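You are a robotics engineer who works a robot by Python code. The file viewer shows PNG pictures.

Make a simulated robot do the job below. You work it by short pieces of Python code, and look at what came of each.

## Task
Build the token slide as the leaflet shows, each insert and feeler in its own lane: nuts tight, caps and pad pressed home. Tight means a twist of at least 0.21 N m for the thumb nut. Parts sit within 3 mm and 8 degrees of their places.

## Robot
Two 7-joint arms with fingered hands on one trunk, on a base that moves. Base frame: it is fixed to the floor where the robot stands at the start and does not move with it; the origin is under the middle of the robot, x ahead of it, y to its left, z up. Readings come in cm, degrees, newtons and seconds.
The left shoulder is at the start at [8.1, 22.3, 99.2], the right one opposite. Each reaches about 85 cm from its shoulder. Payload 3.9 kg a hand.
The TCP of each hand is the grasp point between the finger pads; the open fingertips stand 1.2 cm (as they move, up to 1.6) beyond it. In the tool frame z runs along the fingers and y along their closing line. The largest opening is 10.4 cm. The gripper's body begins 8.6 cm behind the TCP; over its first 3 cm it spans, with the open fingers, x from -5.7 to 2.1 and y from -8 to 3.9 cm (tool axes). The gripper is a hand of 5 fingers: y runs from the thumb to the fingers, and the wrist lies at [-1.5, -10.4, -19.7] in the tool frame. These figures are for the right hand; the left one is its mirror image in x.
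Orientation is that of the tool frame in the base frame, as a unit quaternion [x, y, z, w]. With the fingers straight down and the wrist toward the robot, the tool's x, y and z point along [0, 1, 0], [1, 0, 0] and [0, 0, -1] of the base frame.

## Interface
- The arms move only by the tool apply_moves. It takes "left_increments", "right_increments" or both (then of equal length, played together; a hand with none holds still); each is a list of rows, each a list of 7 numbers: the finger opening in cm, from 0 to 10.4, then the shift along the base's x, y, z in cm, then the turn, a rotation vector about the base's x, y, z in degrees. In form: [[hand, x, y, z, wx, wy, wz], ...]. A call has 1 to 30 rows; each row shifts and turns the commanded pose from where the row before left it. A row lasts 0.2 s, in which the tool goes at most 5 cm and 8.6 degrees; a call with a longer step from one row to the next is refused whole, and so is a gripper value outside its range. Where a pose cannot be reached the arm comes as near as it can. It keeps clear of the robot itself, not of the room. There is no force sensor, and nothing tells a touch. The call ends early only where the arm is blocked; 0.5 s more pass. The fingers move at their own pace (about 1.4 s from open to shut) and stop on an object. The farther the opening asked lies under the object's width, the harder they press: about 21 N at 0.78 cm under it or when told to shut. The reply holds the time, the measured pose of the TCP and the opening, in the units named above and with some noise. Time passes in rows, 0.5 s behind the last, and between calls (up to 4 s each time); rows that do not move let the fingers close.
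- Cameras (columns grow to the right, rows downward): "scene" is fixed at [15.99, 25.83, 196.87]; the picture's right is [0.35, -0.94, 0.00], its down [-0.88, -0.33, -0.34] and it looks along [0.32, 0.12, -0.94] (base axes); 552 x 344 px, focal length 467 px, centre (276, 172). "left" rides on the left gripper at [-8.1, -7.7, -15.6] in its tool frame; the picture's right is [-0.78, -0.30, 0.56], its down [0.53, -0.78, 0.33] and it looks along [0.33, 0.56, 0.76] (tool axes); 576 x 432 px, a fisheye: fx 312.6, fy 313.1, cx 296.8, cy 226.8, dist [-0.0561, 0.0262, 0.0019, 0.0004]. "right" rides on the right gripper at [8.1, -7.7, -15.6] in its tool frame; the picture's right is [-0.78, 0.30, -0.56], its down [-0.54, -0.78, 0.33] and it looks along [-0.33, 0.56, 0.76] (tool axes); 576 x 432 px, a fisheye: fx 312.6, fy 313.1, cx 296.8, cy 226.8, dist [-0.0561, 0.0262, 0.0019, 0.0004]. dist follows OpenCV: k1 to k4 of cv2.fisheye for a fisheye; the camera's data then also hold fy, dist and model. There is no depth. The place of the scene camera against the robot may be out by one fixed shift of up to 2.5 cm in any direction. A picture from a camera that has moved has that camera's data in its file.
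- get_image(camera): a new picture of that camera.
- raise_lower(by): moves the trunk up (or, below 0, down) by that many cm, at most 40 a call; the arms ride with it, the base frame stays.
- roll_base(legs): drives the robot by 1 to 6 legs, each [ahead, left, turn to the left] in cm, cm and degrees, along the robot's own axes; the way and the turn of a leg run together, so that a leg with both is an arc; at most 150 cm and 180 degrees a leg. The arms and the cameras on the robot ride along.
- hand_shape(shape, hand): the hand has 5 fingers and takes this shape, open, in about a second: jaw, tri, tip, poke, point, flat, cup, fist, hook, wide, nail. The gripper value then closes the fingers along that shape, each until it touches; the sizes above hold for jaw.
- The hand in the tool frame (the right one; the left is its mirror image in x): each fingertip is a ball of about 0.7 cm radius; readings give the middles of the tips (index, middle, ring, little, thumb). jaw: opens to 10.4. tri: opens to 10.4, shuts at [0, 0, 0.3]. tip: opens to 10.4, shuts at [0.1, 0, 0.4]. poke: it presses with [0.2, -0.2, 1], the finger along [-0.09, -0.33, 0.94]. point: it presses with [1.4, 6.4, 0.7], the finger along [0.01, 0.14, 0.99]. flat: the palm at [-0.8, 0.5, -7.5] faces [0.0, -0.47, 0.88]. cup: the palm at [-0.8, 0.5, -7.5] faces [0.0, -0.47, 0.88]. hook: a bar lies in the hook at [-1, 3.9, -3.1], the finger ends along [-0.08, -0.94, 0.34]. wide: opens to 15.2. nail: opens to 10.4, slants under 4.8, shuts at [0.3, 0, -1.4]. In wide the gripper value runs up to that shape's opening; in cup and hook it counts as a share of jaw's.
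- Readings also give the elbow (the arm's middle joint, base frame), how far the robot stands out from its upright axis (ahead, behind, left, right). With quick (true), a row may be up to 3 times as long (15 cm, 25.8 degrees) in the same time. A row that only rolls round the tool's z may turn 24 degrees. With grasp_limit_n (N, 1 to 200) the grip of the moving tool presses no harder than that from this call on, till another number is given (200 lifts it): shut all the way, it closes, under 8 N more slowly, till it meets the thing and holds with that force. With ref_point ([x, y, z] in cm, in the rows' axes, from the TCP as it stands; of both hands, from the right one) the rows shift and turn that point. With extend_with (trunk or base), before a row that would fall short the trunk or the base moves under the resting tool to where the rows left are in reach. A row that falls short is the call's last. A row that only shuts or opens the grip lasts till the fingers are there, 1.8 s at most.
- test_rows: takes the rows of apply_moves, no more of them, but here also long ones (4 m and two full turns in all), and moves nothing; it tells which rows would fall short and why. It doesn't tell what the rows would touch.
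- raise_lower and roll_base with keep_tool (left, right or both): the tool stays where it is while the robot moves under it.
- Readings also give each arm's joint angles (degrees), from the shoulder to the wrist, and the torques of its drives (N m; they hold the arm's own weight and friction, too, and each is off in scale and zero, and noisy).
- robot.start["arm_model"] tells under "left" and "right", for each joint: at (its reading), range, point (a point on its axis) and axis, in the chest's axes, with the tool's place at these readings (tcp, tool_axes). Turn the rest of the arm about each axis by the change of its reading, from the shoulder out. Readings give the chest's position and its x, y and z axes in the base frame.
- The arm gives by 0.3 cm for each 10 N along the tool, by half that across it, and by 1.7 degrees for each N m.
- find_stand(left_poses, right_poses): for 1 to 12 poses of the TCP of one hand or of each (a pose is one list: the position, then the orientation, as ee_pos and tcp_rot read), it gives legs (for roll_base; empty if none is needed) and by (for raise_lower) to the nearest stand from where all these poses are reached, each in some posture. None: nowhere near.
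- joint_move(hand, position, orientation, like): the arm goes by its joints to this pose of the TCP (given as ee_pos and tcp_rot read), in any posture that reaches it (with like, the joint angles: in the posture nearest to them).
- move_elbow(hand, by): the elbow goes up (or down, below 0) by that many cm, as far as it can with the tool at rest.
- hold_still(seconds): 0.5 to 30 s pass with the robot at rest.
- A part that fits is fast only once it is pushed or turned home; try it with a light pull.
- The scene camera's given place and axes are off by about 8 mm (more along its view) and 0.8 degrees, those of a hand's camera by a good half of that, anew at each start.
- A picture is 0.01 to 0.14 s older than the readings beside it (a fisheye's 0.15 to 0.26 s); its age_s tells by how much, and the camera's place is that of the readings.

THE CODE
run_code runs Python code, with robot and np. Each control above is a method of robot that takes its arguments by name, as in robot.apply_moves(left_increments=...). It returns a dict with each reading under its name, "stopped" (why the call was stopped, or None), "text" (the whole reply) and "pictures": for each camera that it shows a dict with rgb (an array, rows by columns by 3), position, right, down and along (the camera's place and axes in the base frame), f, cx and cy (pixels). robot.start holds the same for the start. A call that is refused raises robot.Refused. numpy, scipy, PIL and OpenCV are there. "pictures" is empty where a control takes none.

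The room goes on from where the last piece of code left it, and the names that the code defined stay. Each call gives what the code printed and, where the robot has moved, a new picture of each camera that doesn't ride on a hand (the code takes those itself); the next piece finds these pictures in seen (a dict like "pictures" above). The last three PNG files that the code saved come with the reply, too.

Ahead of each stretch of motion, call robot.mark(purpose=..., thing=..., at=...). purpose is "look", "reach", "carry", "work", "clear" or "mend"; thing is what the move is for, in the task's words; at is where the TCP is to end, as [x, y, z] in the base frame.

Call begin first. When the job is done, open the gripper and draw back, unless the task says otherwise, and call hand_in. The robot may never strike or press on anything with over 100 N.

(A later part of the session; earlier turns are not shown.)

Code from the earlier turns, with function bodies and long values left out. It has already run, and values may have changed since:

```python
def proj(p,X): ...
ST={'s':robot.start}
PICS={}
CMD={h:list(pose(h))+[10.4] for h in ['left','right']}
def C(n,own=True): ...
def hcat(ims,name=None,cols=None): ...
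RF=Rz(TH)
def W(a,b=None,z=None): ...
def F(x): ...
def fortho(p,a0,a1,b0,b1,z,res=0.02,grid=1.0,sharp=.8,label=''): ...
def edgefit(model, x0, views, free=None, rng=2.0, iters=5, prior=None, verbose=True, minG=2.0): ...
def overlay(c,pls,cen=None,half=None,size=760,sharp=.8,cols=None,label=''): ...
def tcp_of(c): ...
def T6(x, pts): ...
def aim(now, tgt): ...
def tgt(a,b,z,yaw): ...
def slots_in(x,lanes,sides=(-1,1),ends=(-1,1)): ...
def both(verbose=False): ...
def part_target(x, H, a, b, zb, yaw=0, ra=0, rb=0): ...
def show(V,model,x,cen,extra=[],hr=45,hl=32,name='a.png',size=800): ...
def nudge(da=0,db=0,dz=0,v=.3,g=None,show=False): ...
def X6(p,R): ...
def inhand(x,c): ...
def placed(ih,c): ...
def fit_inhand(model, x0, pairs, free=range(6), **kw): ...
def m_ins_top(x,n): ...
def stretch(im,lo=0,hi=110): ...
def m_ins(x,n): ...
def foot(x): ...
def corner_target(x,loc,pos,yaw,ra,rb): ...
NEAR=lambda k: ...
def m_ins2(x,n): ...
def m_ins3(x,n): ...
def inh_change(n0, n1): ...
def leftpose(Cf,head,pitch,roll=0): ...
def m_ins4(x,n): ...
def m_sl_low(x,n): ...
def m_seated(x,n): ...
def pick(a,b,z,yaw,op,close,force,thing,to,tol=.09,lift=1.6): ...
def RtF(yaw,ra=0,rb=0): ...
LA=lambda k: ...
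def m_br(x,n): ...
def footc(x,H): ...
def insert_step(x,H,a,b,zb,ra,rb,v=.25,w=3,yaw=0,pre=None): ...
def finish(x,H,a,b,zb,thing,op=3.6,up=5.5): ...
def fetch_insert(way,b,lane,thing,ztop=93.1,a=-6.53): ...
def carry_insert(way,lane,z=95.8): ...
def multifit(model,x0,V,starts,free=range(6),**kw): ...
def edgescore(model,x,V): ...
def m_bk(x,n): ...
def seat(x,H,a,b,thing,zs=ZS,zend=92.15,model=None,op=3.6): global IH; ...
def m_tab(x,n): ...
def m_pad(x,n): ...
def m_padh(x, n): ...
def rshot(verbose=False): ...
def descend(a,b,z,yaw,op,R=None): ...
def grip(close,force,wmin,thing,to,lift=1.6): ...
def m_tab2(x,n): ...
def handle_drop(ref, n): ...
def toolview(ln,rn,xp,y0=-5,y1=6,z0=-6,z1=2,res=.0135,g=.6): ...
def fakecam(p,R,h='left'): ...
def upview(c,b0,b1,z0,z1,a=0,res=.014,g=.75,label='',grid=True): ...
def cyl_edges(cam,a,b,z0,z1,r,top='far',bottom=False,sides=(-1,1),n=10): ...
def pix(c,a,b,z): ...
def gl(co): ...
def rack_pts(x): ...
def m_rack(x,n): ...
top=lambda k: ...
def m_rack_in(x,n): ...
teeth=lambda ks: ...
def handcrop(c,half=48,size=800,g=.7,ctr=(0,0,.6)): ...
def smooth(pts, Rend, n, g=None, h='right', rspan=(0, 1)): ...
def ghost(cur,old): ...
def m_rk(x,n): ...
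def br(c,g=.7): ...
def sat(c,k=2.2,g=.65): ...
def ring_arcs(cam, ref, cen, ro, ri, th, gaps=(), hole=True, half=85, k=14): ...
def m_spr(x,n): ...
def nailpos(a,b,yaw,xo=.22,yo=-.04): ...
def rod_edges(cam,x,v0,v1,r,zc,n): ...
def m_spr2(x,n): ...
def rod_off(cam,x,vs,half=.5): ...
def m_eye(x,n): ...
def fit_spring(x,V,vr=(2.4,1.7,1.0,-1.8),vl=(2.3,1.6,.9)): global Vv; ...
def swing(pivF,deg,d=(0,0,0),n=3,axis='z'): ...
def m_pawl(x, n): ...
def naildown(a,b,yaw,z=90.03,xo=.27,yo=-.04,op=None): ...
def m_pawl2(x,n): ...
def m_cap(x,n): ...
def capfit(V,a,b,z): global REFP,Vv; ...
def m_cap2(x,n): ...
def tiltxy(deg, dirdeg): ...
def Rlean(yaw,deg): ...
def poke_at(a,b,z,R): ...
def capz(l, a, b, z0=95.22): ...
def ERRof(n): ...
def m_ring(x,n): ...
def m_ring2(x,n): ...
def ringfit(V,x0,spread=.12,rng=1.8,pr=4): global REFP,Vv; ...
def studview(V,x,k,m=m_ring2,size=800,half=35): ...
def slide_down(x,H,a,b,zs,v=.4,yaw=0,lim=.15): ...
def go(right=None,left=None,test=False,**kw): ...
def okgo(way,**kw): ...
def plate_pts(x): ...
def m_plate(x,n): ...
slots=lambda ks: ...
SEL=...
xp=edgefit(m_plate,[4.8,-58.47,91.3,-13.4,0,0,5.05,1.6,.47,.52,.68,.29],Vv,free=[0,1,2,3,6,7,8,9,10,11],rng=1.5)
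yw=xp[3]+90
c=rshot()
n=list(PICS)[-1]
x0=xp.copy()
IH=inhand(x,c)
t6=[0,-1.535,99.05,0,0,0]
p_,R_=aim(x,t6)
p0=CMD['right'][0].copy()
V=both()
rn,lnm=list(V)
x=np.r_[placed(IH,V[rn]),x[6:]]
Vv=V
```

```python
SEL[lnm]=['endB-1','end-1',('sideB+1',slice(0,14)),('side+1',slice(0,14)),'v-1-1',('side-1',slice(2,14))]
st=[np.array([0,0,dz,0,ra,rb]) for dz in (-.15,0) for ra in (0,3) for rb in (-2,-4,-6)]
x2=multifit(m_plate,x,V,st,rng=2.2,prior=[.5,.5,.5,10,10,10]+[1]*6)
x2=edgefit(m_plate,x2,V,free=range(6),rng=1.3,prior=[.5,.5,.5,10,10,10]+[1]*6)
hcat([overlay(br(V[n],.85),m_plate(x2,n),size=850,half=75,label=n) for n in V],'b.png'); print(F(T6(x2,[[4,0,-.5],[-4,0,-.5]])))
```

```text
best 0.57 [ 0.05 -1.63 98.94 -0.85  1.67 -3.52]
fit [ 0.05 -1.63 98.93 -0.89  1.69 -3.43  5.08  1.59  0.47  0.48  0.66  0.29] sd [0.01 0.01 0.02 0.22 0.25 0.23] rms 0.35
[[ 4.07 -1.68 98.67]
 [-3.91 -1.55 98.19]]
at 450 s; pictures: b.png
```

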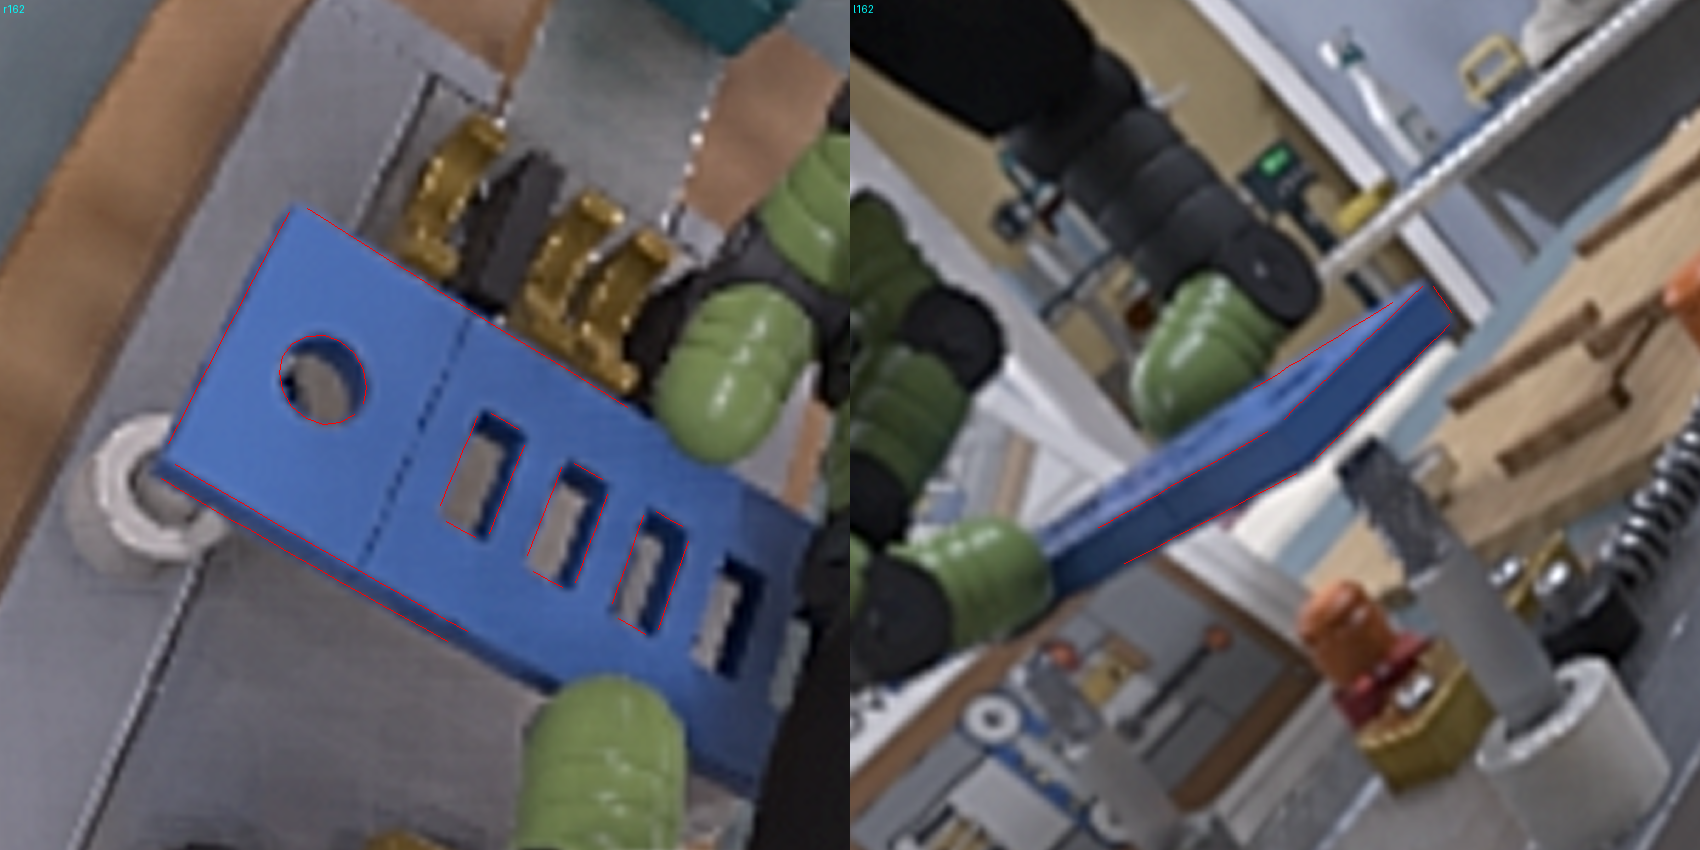

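```python
x=x2; IH=inhand(x,V[rn]); SR,SLf=SEL[rn],SEL[lnm]
def platefit(V,x,rng=1.5,show=True):
    rn,lnm=list(V); SEL[rn],SEL[lnm]=SR,SLf
    x2=edgefit(m_plate,x,V,free=range(6),rng=rng,prior=[.5,.5,.5,10,10,10]+[1]*6)
    if show: hcat([overlay(br(V[n],.85),m_plate(x2,n),size=750,half=80,label=n) for n in V],'b.png')
    print('holes',F(T6(x2,[[4,0,-.5],[-4,0,-.5]]))); return x2
V,x=insert_step(x,.5,-0.005,-1.535,98.0,0,0,v=.15); rn,lnm=list(V)
x2=platefit(V,x)
```

```text
pic 163 lm 130 100 tcp(F) [ 0.06 -1.52 97.51] seen-cmd [-0.   -0.11  0.17] w 2.75
foot [-0.   -1.49 98.06] angles [ 0.02  0.22 -0.12]
fit [-0.01 -1.5  98.57  0.01  0.16 -0.29  5.08  1.59  0.47  0.48  0.66  0.29] sd [0.01 0.01 0.02 0.21 0.23 0.23] rms 0.35
holes [[ 3.99 -1.5  98.09]
 [-4.01 -1.5  98.05]]
at 451 s; pictures: scene, b.png
```

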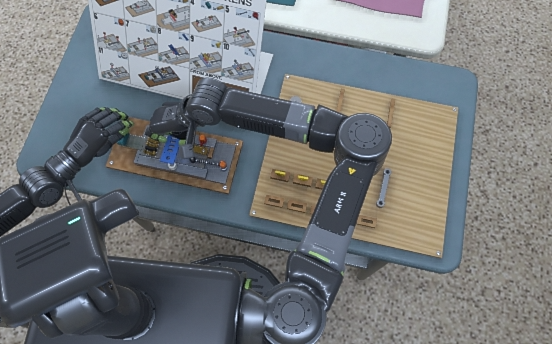

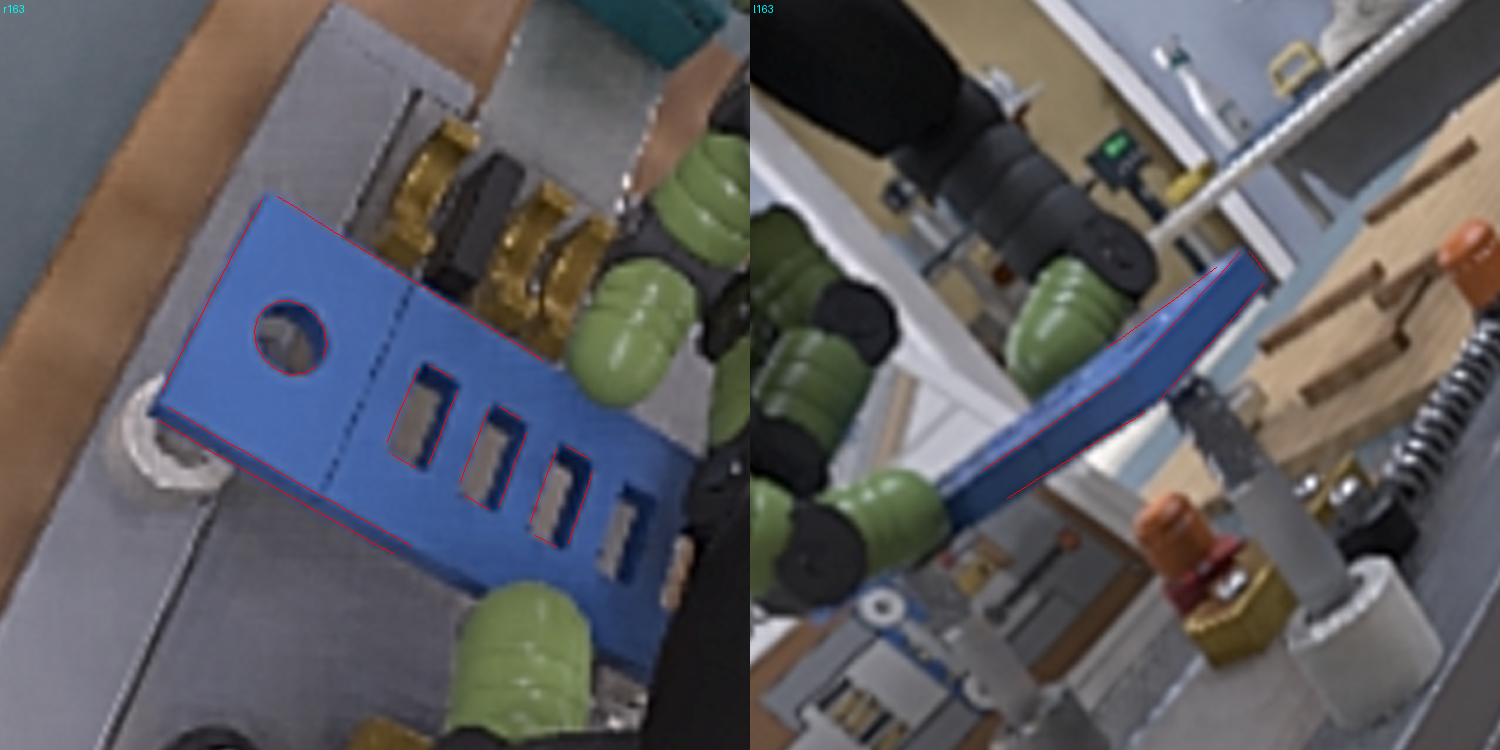

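```python
x=x2; IH=inhand(x,V[rn])
robot.mark(purpose='work',thing='blue plate down both studs',at=list(map(float,W(0.06,-1.55,94.3))))
V,x=insert_step(x,.5,-0.005,-1.535,97.35,0,0,v=.15,pre=.62); rn,lnm=list(V); print(ST['s']['right_joint torques'],PICS['r163']['st']['right_joint torques'])
x2=platefit(V,x,rng=2.0)
```

```text
pic 164 lm 125 113 tcp(F) [ 0.1  -1.61 96.73] seen-cmd [ 0.04 -0.17  0.11] w 2.75
foot [ 0.04 -1.59 97.29] angles [0.01 0.01 0.25]
[15.85, -0.74, 8.54, 1.53, 0.17, 0.75, 0.0] [15.63, -0.03, 8.47, 1.49, 0.14, 0.78, 0.02]
fit [ 0.05 -1.58 97.76 -0.09  0.29  0.33  5.08  1.59  0.47  0.48  0.66  0.29] sd [0.01 0.01 0.02 0.22 0.23 0.22] rms 0.31
holes [[ 4.05 -1.58 97.24]
 [-3.95 -1.57 97.29]]
at 453 s; pictures: scene, b.png
```

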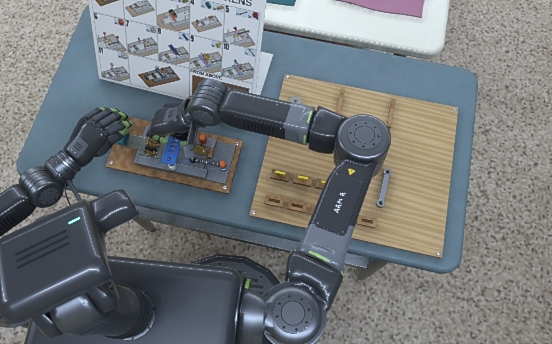

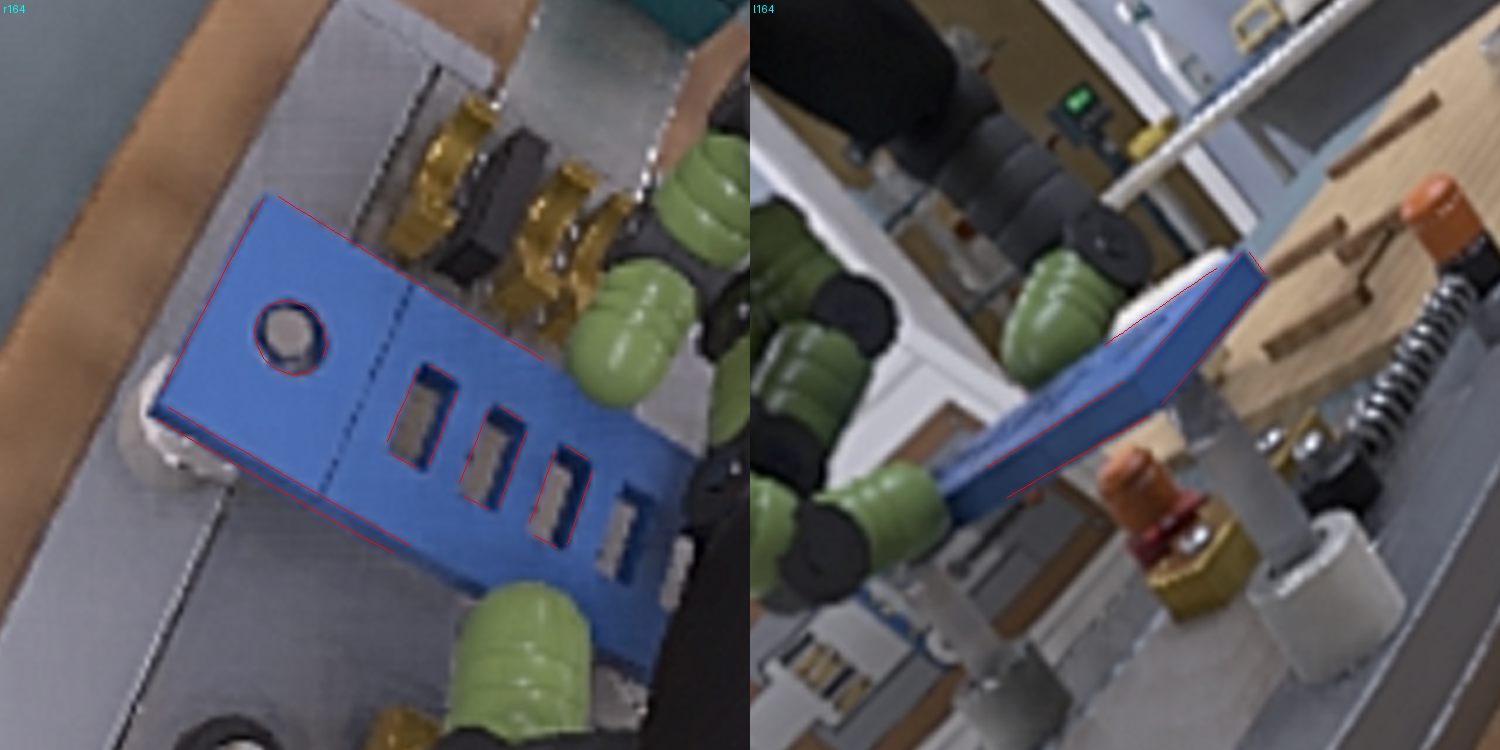

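```python
x=x2; IH=inhand(x,V[rn])
V,x=insert_step(x,.5,-0.005,-1.535,94.95,0,0,v=.3); rn,lnm=list(V); print(ST['s']['right_joint torques'],ST['s']['right_fingertips'])
x2=platefit(V,x,rng=2.0)
upview(V[lnm],-8,4,92.5,101,4,.012).save('a.png')
```

```text
pic 165 lm 108 115 tcp(F) [-0.01 -1.58 94.46] seen-cmd [-0.02 -0.17  0.15] w 2.7
foot [-0.06 -1.54 94.99] angles [-0.06 -0.18 -0.22]
[15.98, -0.28, 8.4, 1.76, 0.15, 0.75, 0.01] [[0.3, 2.02, -1.38], [-0.96, -0.31, -5.75], [-2.45, -0.6, -6.29], [-3.71, -0.57, -6.97], [0.21, -2.16, -1.5]]
fit [-0.07 -1.53 95.46  0.3   0.26 -0.6   5.08  1.59  0.47  0.48  0.66  0.29] sd [0.01 0.01 0.02 0.21 0.28 0.24] rms 0.34
holes [[ 3.94 -1.5  95.01]
 [-4.06 -1.55 94.92]]
at 456 s; pictures: scene, b.png, a.png
```

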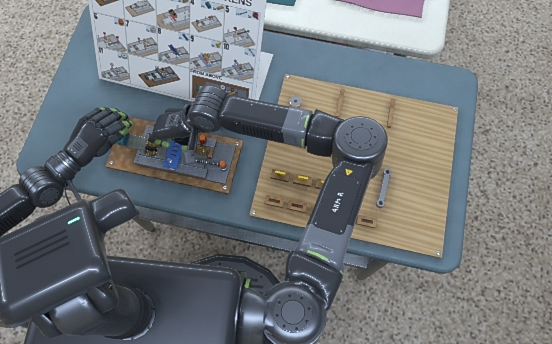

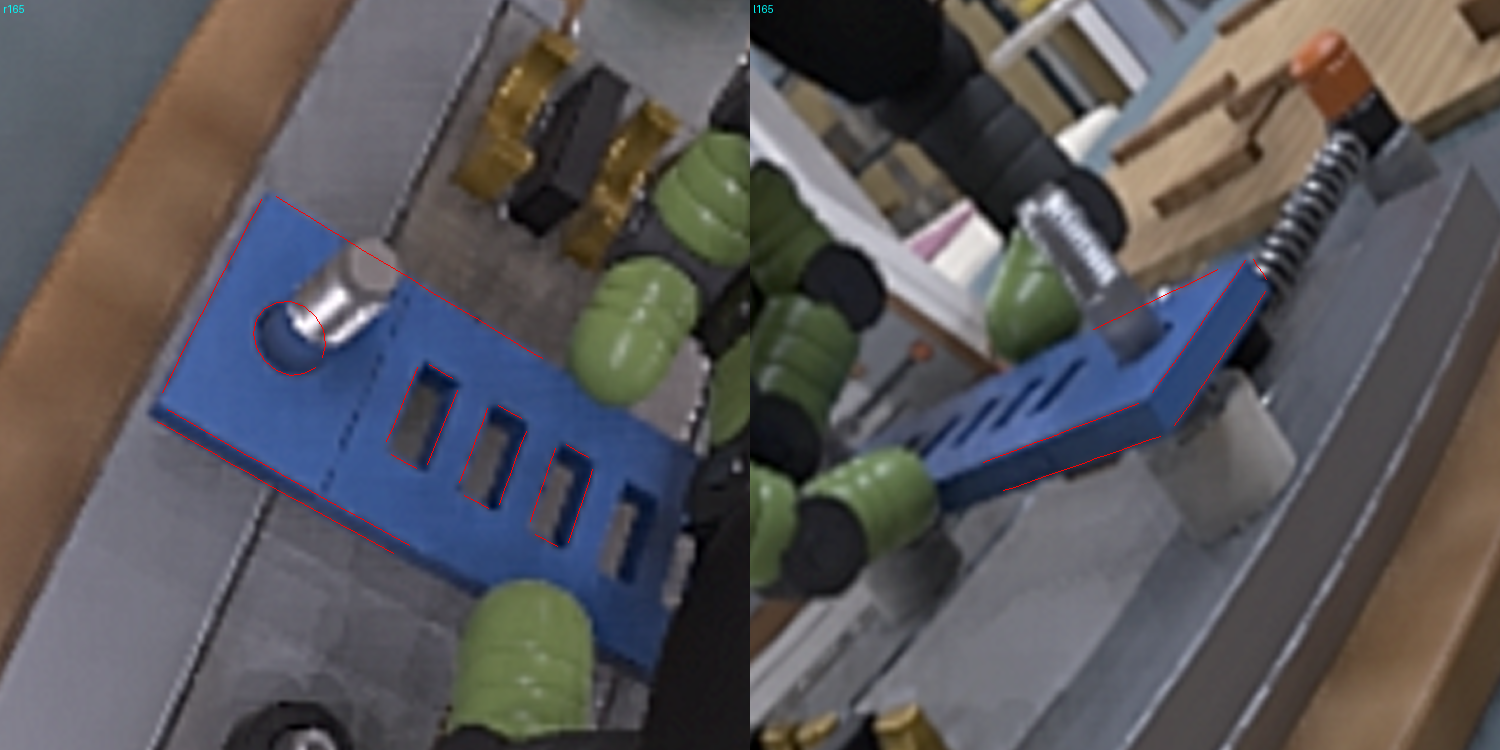

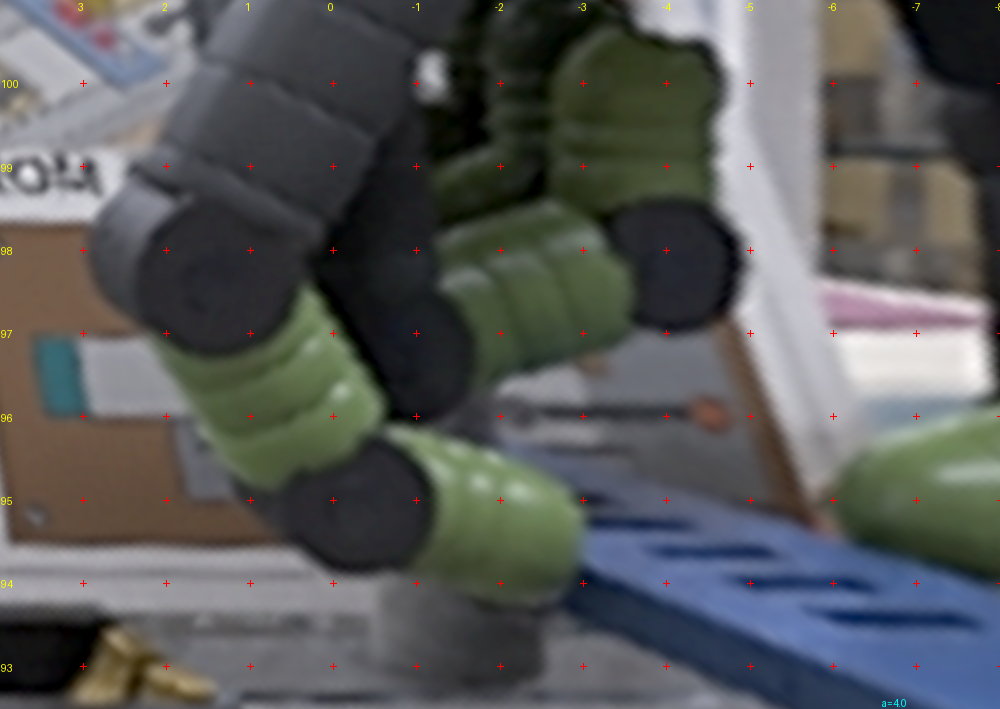

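```python
import inspect
hcat([handcrop(C('r165'),half=110,size=800), overlay(br(C('l165'),.85),m_plate(x2,'l165'),size=800,half=110)],'a.png')
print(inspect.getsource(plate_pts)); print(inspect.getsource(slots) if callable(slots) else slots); print(SR,SLf)
```

```text
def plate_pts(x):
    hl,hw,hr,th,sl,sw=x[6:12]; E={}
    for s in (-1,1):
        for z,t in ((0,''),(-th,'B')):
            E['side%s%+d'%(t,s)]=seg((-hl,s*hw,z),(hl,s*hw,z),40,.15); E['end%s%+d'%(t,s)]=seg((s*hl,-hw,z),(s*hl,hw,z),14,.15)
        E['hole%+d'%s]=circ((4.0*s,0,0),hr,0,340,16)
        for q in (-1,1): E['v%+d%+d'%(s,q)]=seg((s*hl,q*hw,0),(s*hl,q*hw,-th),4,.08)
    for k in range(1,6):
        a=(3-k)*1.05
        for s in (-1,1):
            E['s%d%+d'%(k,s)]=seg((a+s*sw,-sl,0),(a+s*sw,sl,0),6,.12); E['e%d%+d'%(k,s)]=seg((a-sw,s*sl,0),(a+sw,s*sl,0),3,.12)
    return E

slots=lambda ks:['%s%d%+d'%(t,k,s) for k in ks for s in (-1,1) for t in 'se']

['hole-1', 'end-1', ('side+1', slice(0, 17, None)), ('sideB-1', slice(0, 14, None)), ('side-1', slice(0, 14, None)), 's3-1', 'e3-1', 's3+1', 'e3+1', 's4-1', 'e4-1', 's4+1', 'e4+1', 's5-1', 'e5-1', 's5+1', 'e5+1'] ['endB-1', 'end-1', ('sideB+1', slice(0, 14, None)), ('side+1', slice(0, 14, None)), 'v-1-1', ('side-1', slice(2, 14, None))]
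at 456 s; pictures: a.png
```

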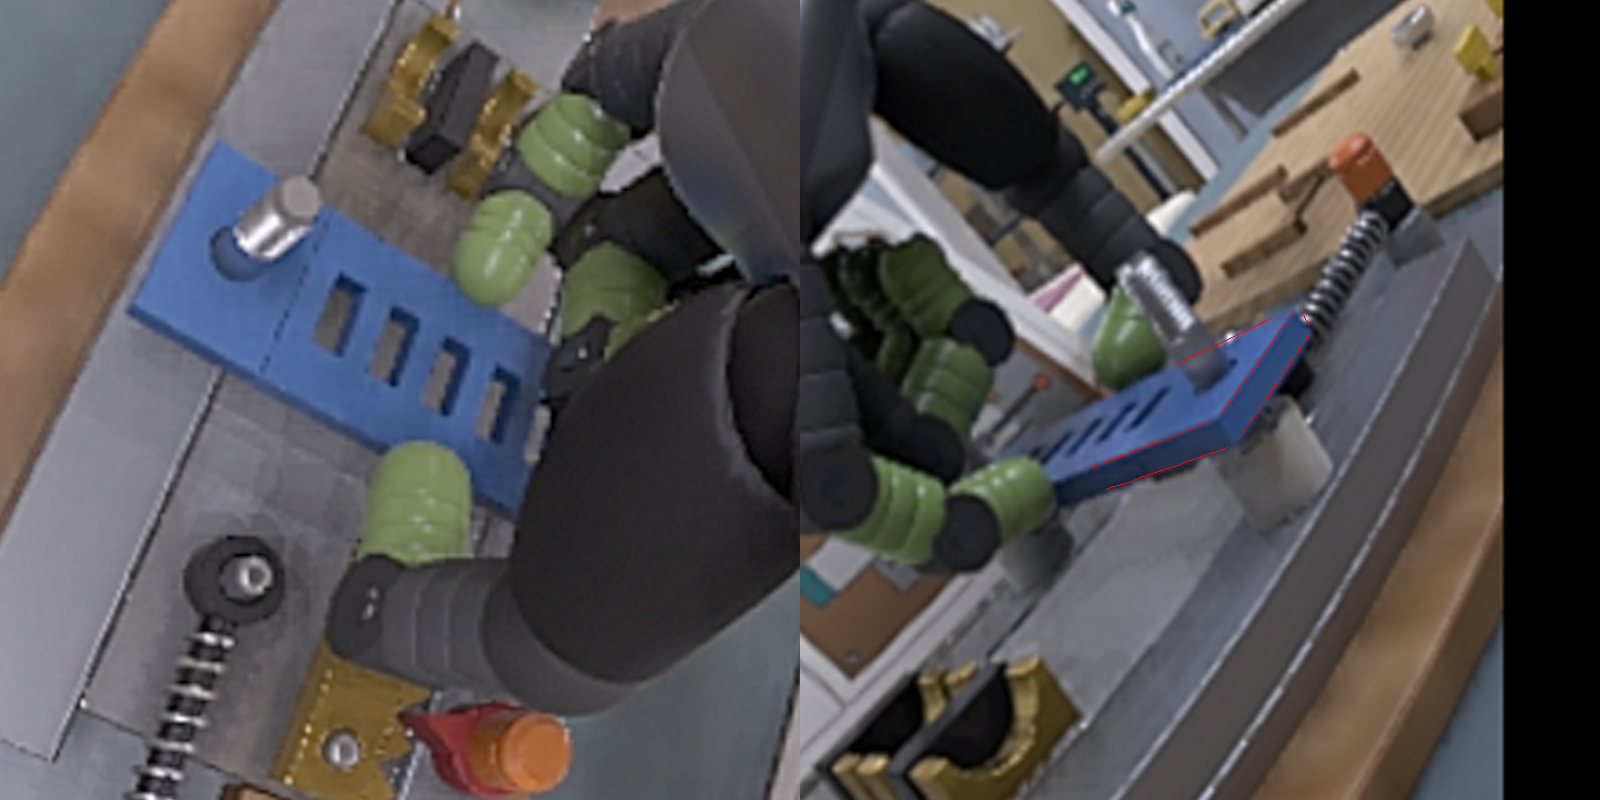

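```python
robot.mark(purpose='clear',thing='blue plate',at=list(W(0,-1.6,99.5)))
nudge(g=4.0,show=False)
V=both(); rn,lnm=list(V)
hcat([handcrop(V[rn],half=110,size=800), overlay(br(V[lnm],.85),m_plate(x2,'l165'),size=800,half=110)],'a.png')
print(ST['s']['right_fingertips'])
```

```text
pic 166 lm 110 113 tcp(F) [-0.02 -1.58 94.5 ] seen-cmd [-0.04 -0.18  0.19] w 4.03
[[0.09, 2.67, -1.41], [-0.91, -0.39, -4.72], [-2.49, -0.68, -5.5], [-3.63, -0.89, -6.22], [0.1, -2.88, -1.45]]
at 458 s; pictures: scene, a.png
```

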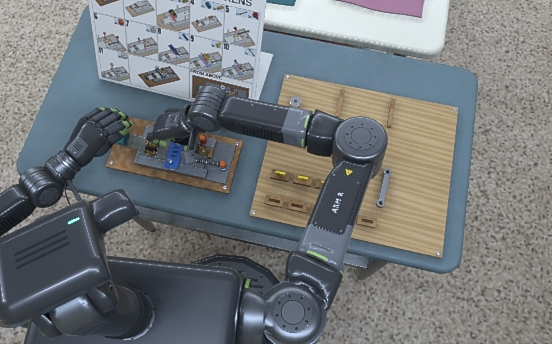

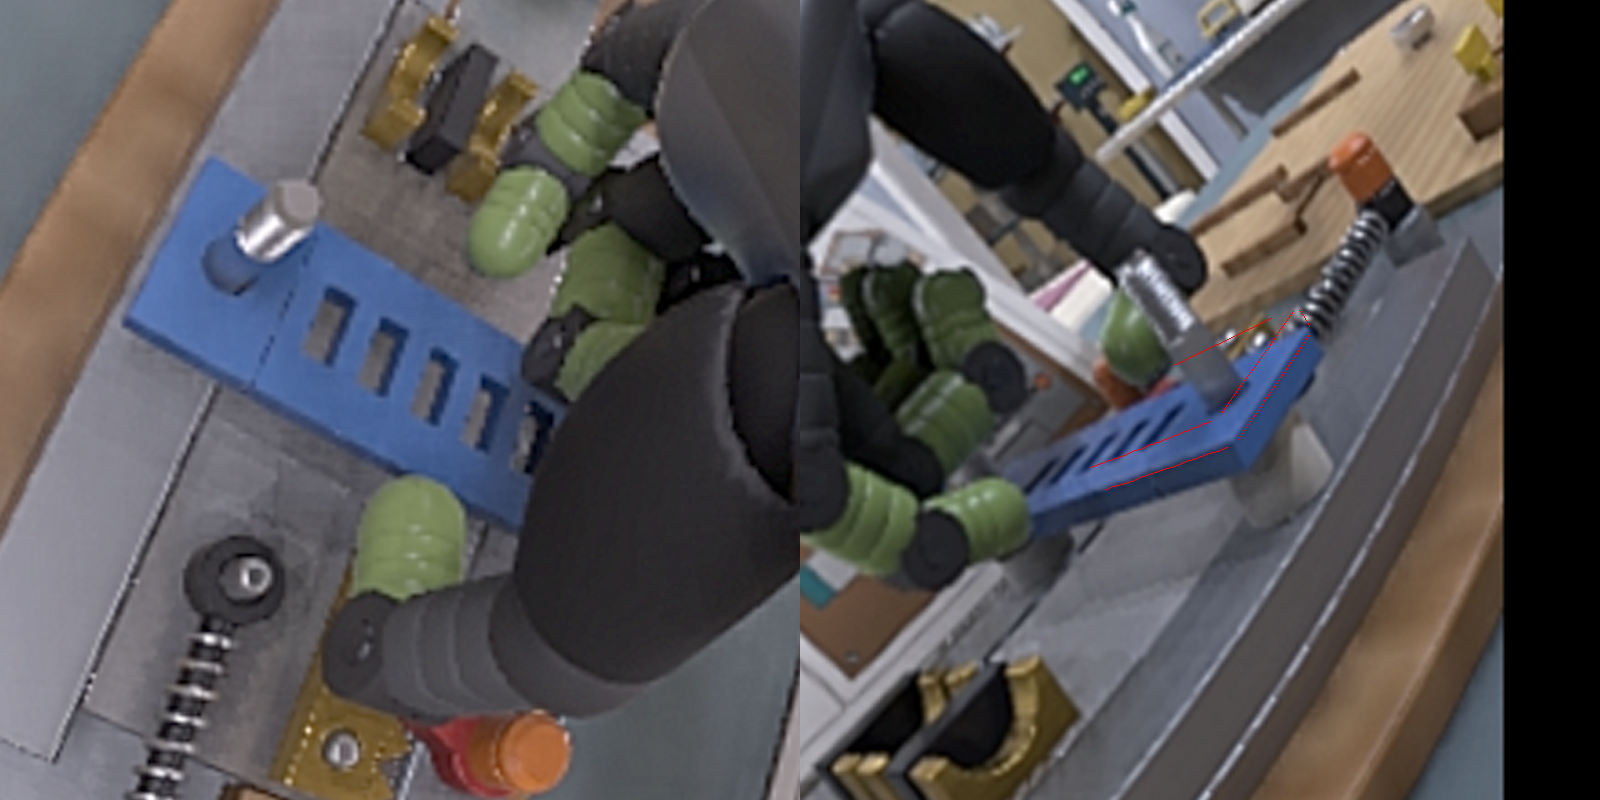

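```python
xp=x2.copy(); xp[2]-=0.62
xp=platefit(V,xp,rng=2)
XPL=xp.copy()
import os,glob
print(sorted(os.listdir('.'))[:400])
```

```text
fit [-0.01 -1.55 95.    0.41 -0.12 -0.1   5.08  1.59  0.47  0.48  0.66  0.29] sd [0.01 0.01 0.02 0.21 0.26 0.22] rms 0.29
holes [[ 3.99 -1.52 94.5 ]
 [-4.01 -1.58 94.49]]
['.link', '.mark', '.new', '.shown', 'a.png', 'b.png', 'c.png', 'left.png', 'now.json', 'now.png', 'ov1.png', 'pics', 'printed.txt', 'right.png', 'scene.png', 'z.png']
at 458 s; pictures: b.png
```

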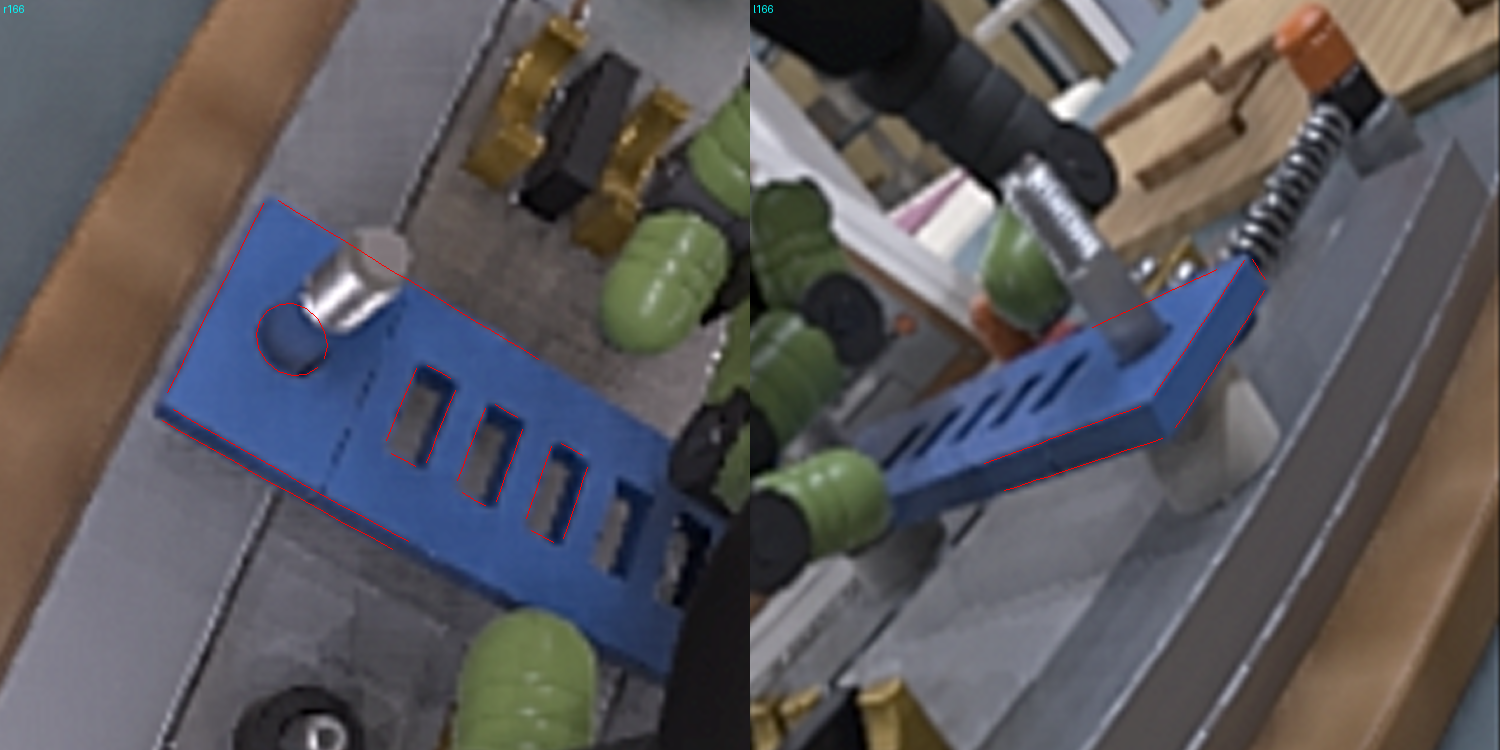

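```python
print(sorted(os.listdir('pics'))[:20], len(os.listdir('pics')))
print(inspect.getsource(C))
ims=[]
for n in ['r150','r152','r159','r160','r161','r106']:
    c=C(n); print(n,F(c['position']),F(tcp_of(c)[0]))
    ims.append(br(fortho(c,-5,4,-42,-24,94,res=.024,label=n),.8))
hcat(ims,'a.png',2)
```

```text
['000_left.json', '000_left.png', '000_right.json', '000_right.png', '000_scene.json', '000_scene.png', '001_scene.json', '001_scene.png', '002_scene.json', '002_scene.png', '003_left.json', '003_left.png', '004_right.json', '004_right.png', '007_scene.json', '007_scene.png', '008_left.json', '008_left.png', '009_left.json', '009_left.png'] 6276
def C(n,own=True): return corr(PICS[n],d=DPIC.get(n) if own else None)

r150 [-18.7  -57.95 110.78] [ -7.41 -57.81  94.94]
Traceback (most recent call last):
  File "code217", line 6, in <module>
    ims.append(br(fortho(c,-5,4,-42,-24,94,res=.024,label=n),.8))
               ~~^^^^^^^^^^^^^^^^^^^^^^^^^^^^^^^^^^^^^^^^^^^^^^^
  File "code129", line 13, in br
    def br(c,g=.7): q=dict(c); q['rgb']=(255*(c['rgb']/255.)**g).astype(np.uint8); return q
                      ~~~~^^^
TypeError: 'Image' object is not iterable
at 458 s; pictures: none, as the robot has not moved
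```

```python
ims=[]
for n in ['r150','r152','r159','r160','r161','r106']:
    c=C(n); print(n,F(c['position']),F(tcp_of(c)[0]))
    ims.append(fortho(br(c,.8),-5,4,-42,-24,94,res=.024,label=n))
hcat(ims,'a.png',2)
# pictures with the camera nearest to the feelers
L=[]
for n in PICS:
    try: c=C(n)
    except Exception: continue
    if 'position' not in c: continue
    p=W(-0.5,-33,93); uv=proj(c,p[None])[0]; d=p-np.array(c['position'])
    if 10<uv[0]<566 and 10<uv[1]<420 and d@np.array(c['along'])>0: L.append((round(np.linalg.norm(d),1),n,np.round(F(c['position']),0),np.round(uv)))
for l in sorted(L,key=lambda l:l[0])[:30]: print(l)
```

```text
r150 [-18.7  -57.95 110.78] [ -7.41 -57.81  94.94]
r152 [-16.79 -37.72 116.36] [ -5.64 -37.34 100.42]
r159 [ -4.48 -64.45 108.4 ] [  5.03 -58.5   92.5 ]
r160 [ -4.68 -64.26 105.99] [  4.9  -58.37  90.12]
r161 [ -4.69 -64.44 107.46] [  4.89 -58.57  91.58]
r106 [  3.28 -32.2  108.23] [  7.48 -42.63  92.37]
(np.float64(15.7), 'r106', array([  3., -32., 108.]), array([130., 419.]))
(np.float64(15.7), 'r115', array([ -5., -35., 108.]), array([207., 317.]))
(np.float64(17.0), 'r116', array([ -5., -35., 109.]), array([201., 319.]))
(np.float64(18.3), 'r114', array([ -5., -35., 111.]), array([196., 324.]))
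(np.float64(18.5), 'r143', array([  6., -42., 108.]), array([ 45., 142.]))
(np.float64(19.6), 'r81', array([  3., -45., 108.]), array([209., 139.]))
(np.float64(19.9), 'r144', array([  6., -42., 110.]), array([ 48., 154.]))
(np.float64(20.9), 'r82', array([  3., -45., 110.]), array([198., 152.]))
(np.float64(20.9), 'r83', array([  3., -45., 110.]), array([198., 152.]))
(np.float64(21.0), 'r142', array([  6., -42., 111.]), array([ 54., 163.]))
(np.float64(21.3), 'r35', array([-14., -35., 109.]), array([333., 402.]))
(np.float64(22.3), 'r41', array([-14., -40., 109.]), array([354., 329.]))
(np.float64(22.6), 'r79', array([  3., -46., 111.]), array([195., 165.]))
(np.float64(22.6), 'r80', array([  3., -46., 111.]), array([195., 165.]))
(np.float64(24.8), 'r55', array([-15., -46., 109.]), array([369., 264.]))
(np.float64(25.0), 'r40', array([-14., -40., 113.]), array([322., 332.]))
(np.float64(27.1), 'r54', array([-14., -46., 113.]), array([337., 275.]))
(np.float64(28.0), 'r16', array([-14., -51., 109.]), array([379., 212.]))
(np.float64(28.0), 'r17', array([-14., -51., 109.]), array([378., 212.]))
(np.float64(28.9), 'r152', array([-17., -38., 116.]), array([275., 238.]))
(np.float64(29.7), 'r4', array([ -7., -35., 122.]), array([121., 272.]))
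(np.float64(29.7), 'r4b', array([ -7., -36., 122.]), array([116., 269.]))
(np.float64(30.6), 'r18', array([-14., -51., 113.]), array([348., 226.]))
(np.float64(30.8), 'r15', array([-14., -51., 113.]), array([343., 229.]))
(np.float64(31.9), 'r48', array([-14., -57., 109.]), array([385., 170.]))
(np.float64(33.8), 'r47', array([-14., -57., 113.]), array([359., 186.]))
(np.float64(34.1), 'r160', array([ -5., -64., 106.]), array([290.,  14.]))
(np.float64(34.5), 'r151', array([-19., -58., 108.]), array([265.,  22.]))
(np.float64(34.9), 'r161', array([ -5., -64., 107.]), array([283.,  23.]))
(np.float64(35.2), 'r159', array([ -4., -64., 108.]), array([279.,  29.]))
at 458 s; pictures: a.png
```

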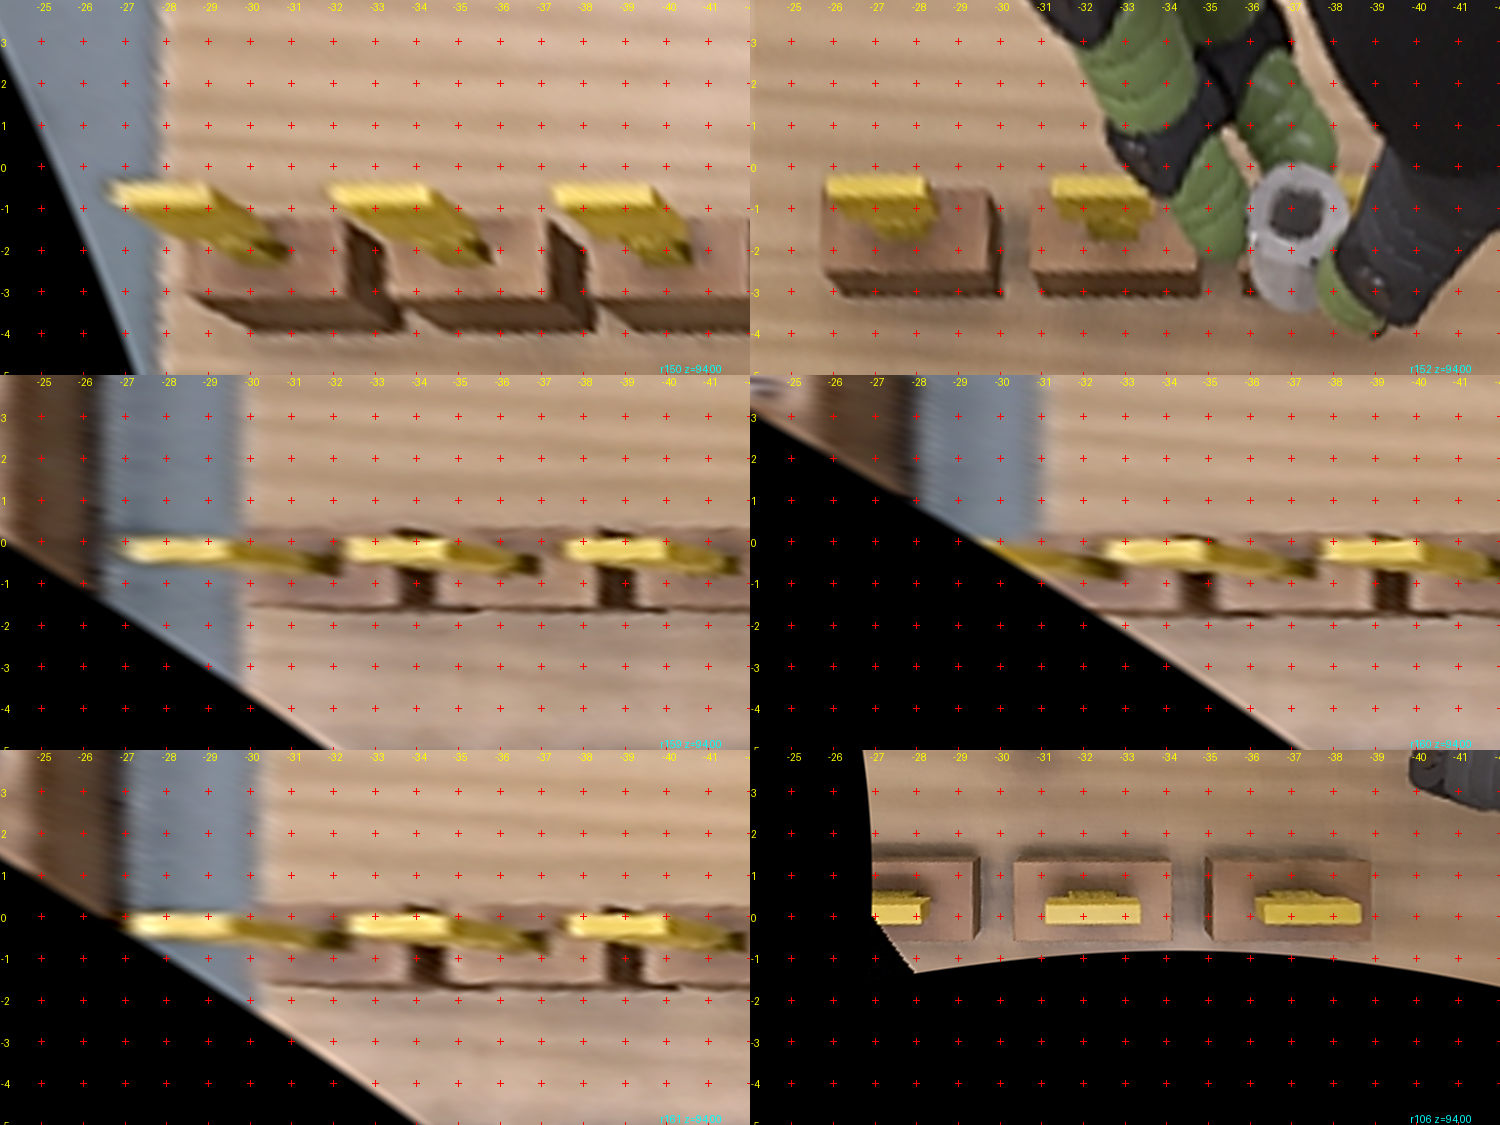

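```python
ims=[]
for n in ['r35','r41','r55','r152','r16','r115']:
    c=C(n)
    ims.append(upview(c,-41,-24,89.5,96,a=-0.35,res=.022,label=n))
hcat(ims,'a.png',2)
ims=[]
for n in ['r115','r114','r143','r81','r35','r41']:
    c=C(n)
    ims.append(fortho(br(c,.8),-3,3,-41,-24,93.6,res=.022,label=n))
hcat(ims,'b.png',2)
```

```text
at 458 s; pictures: a.png, b.png
```

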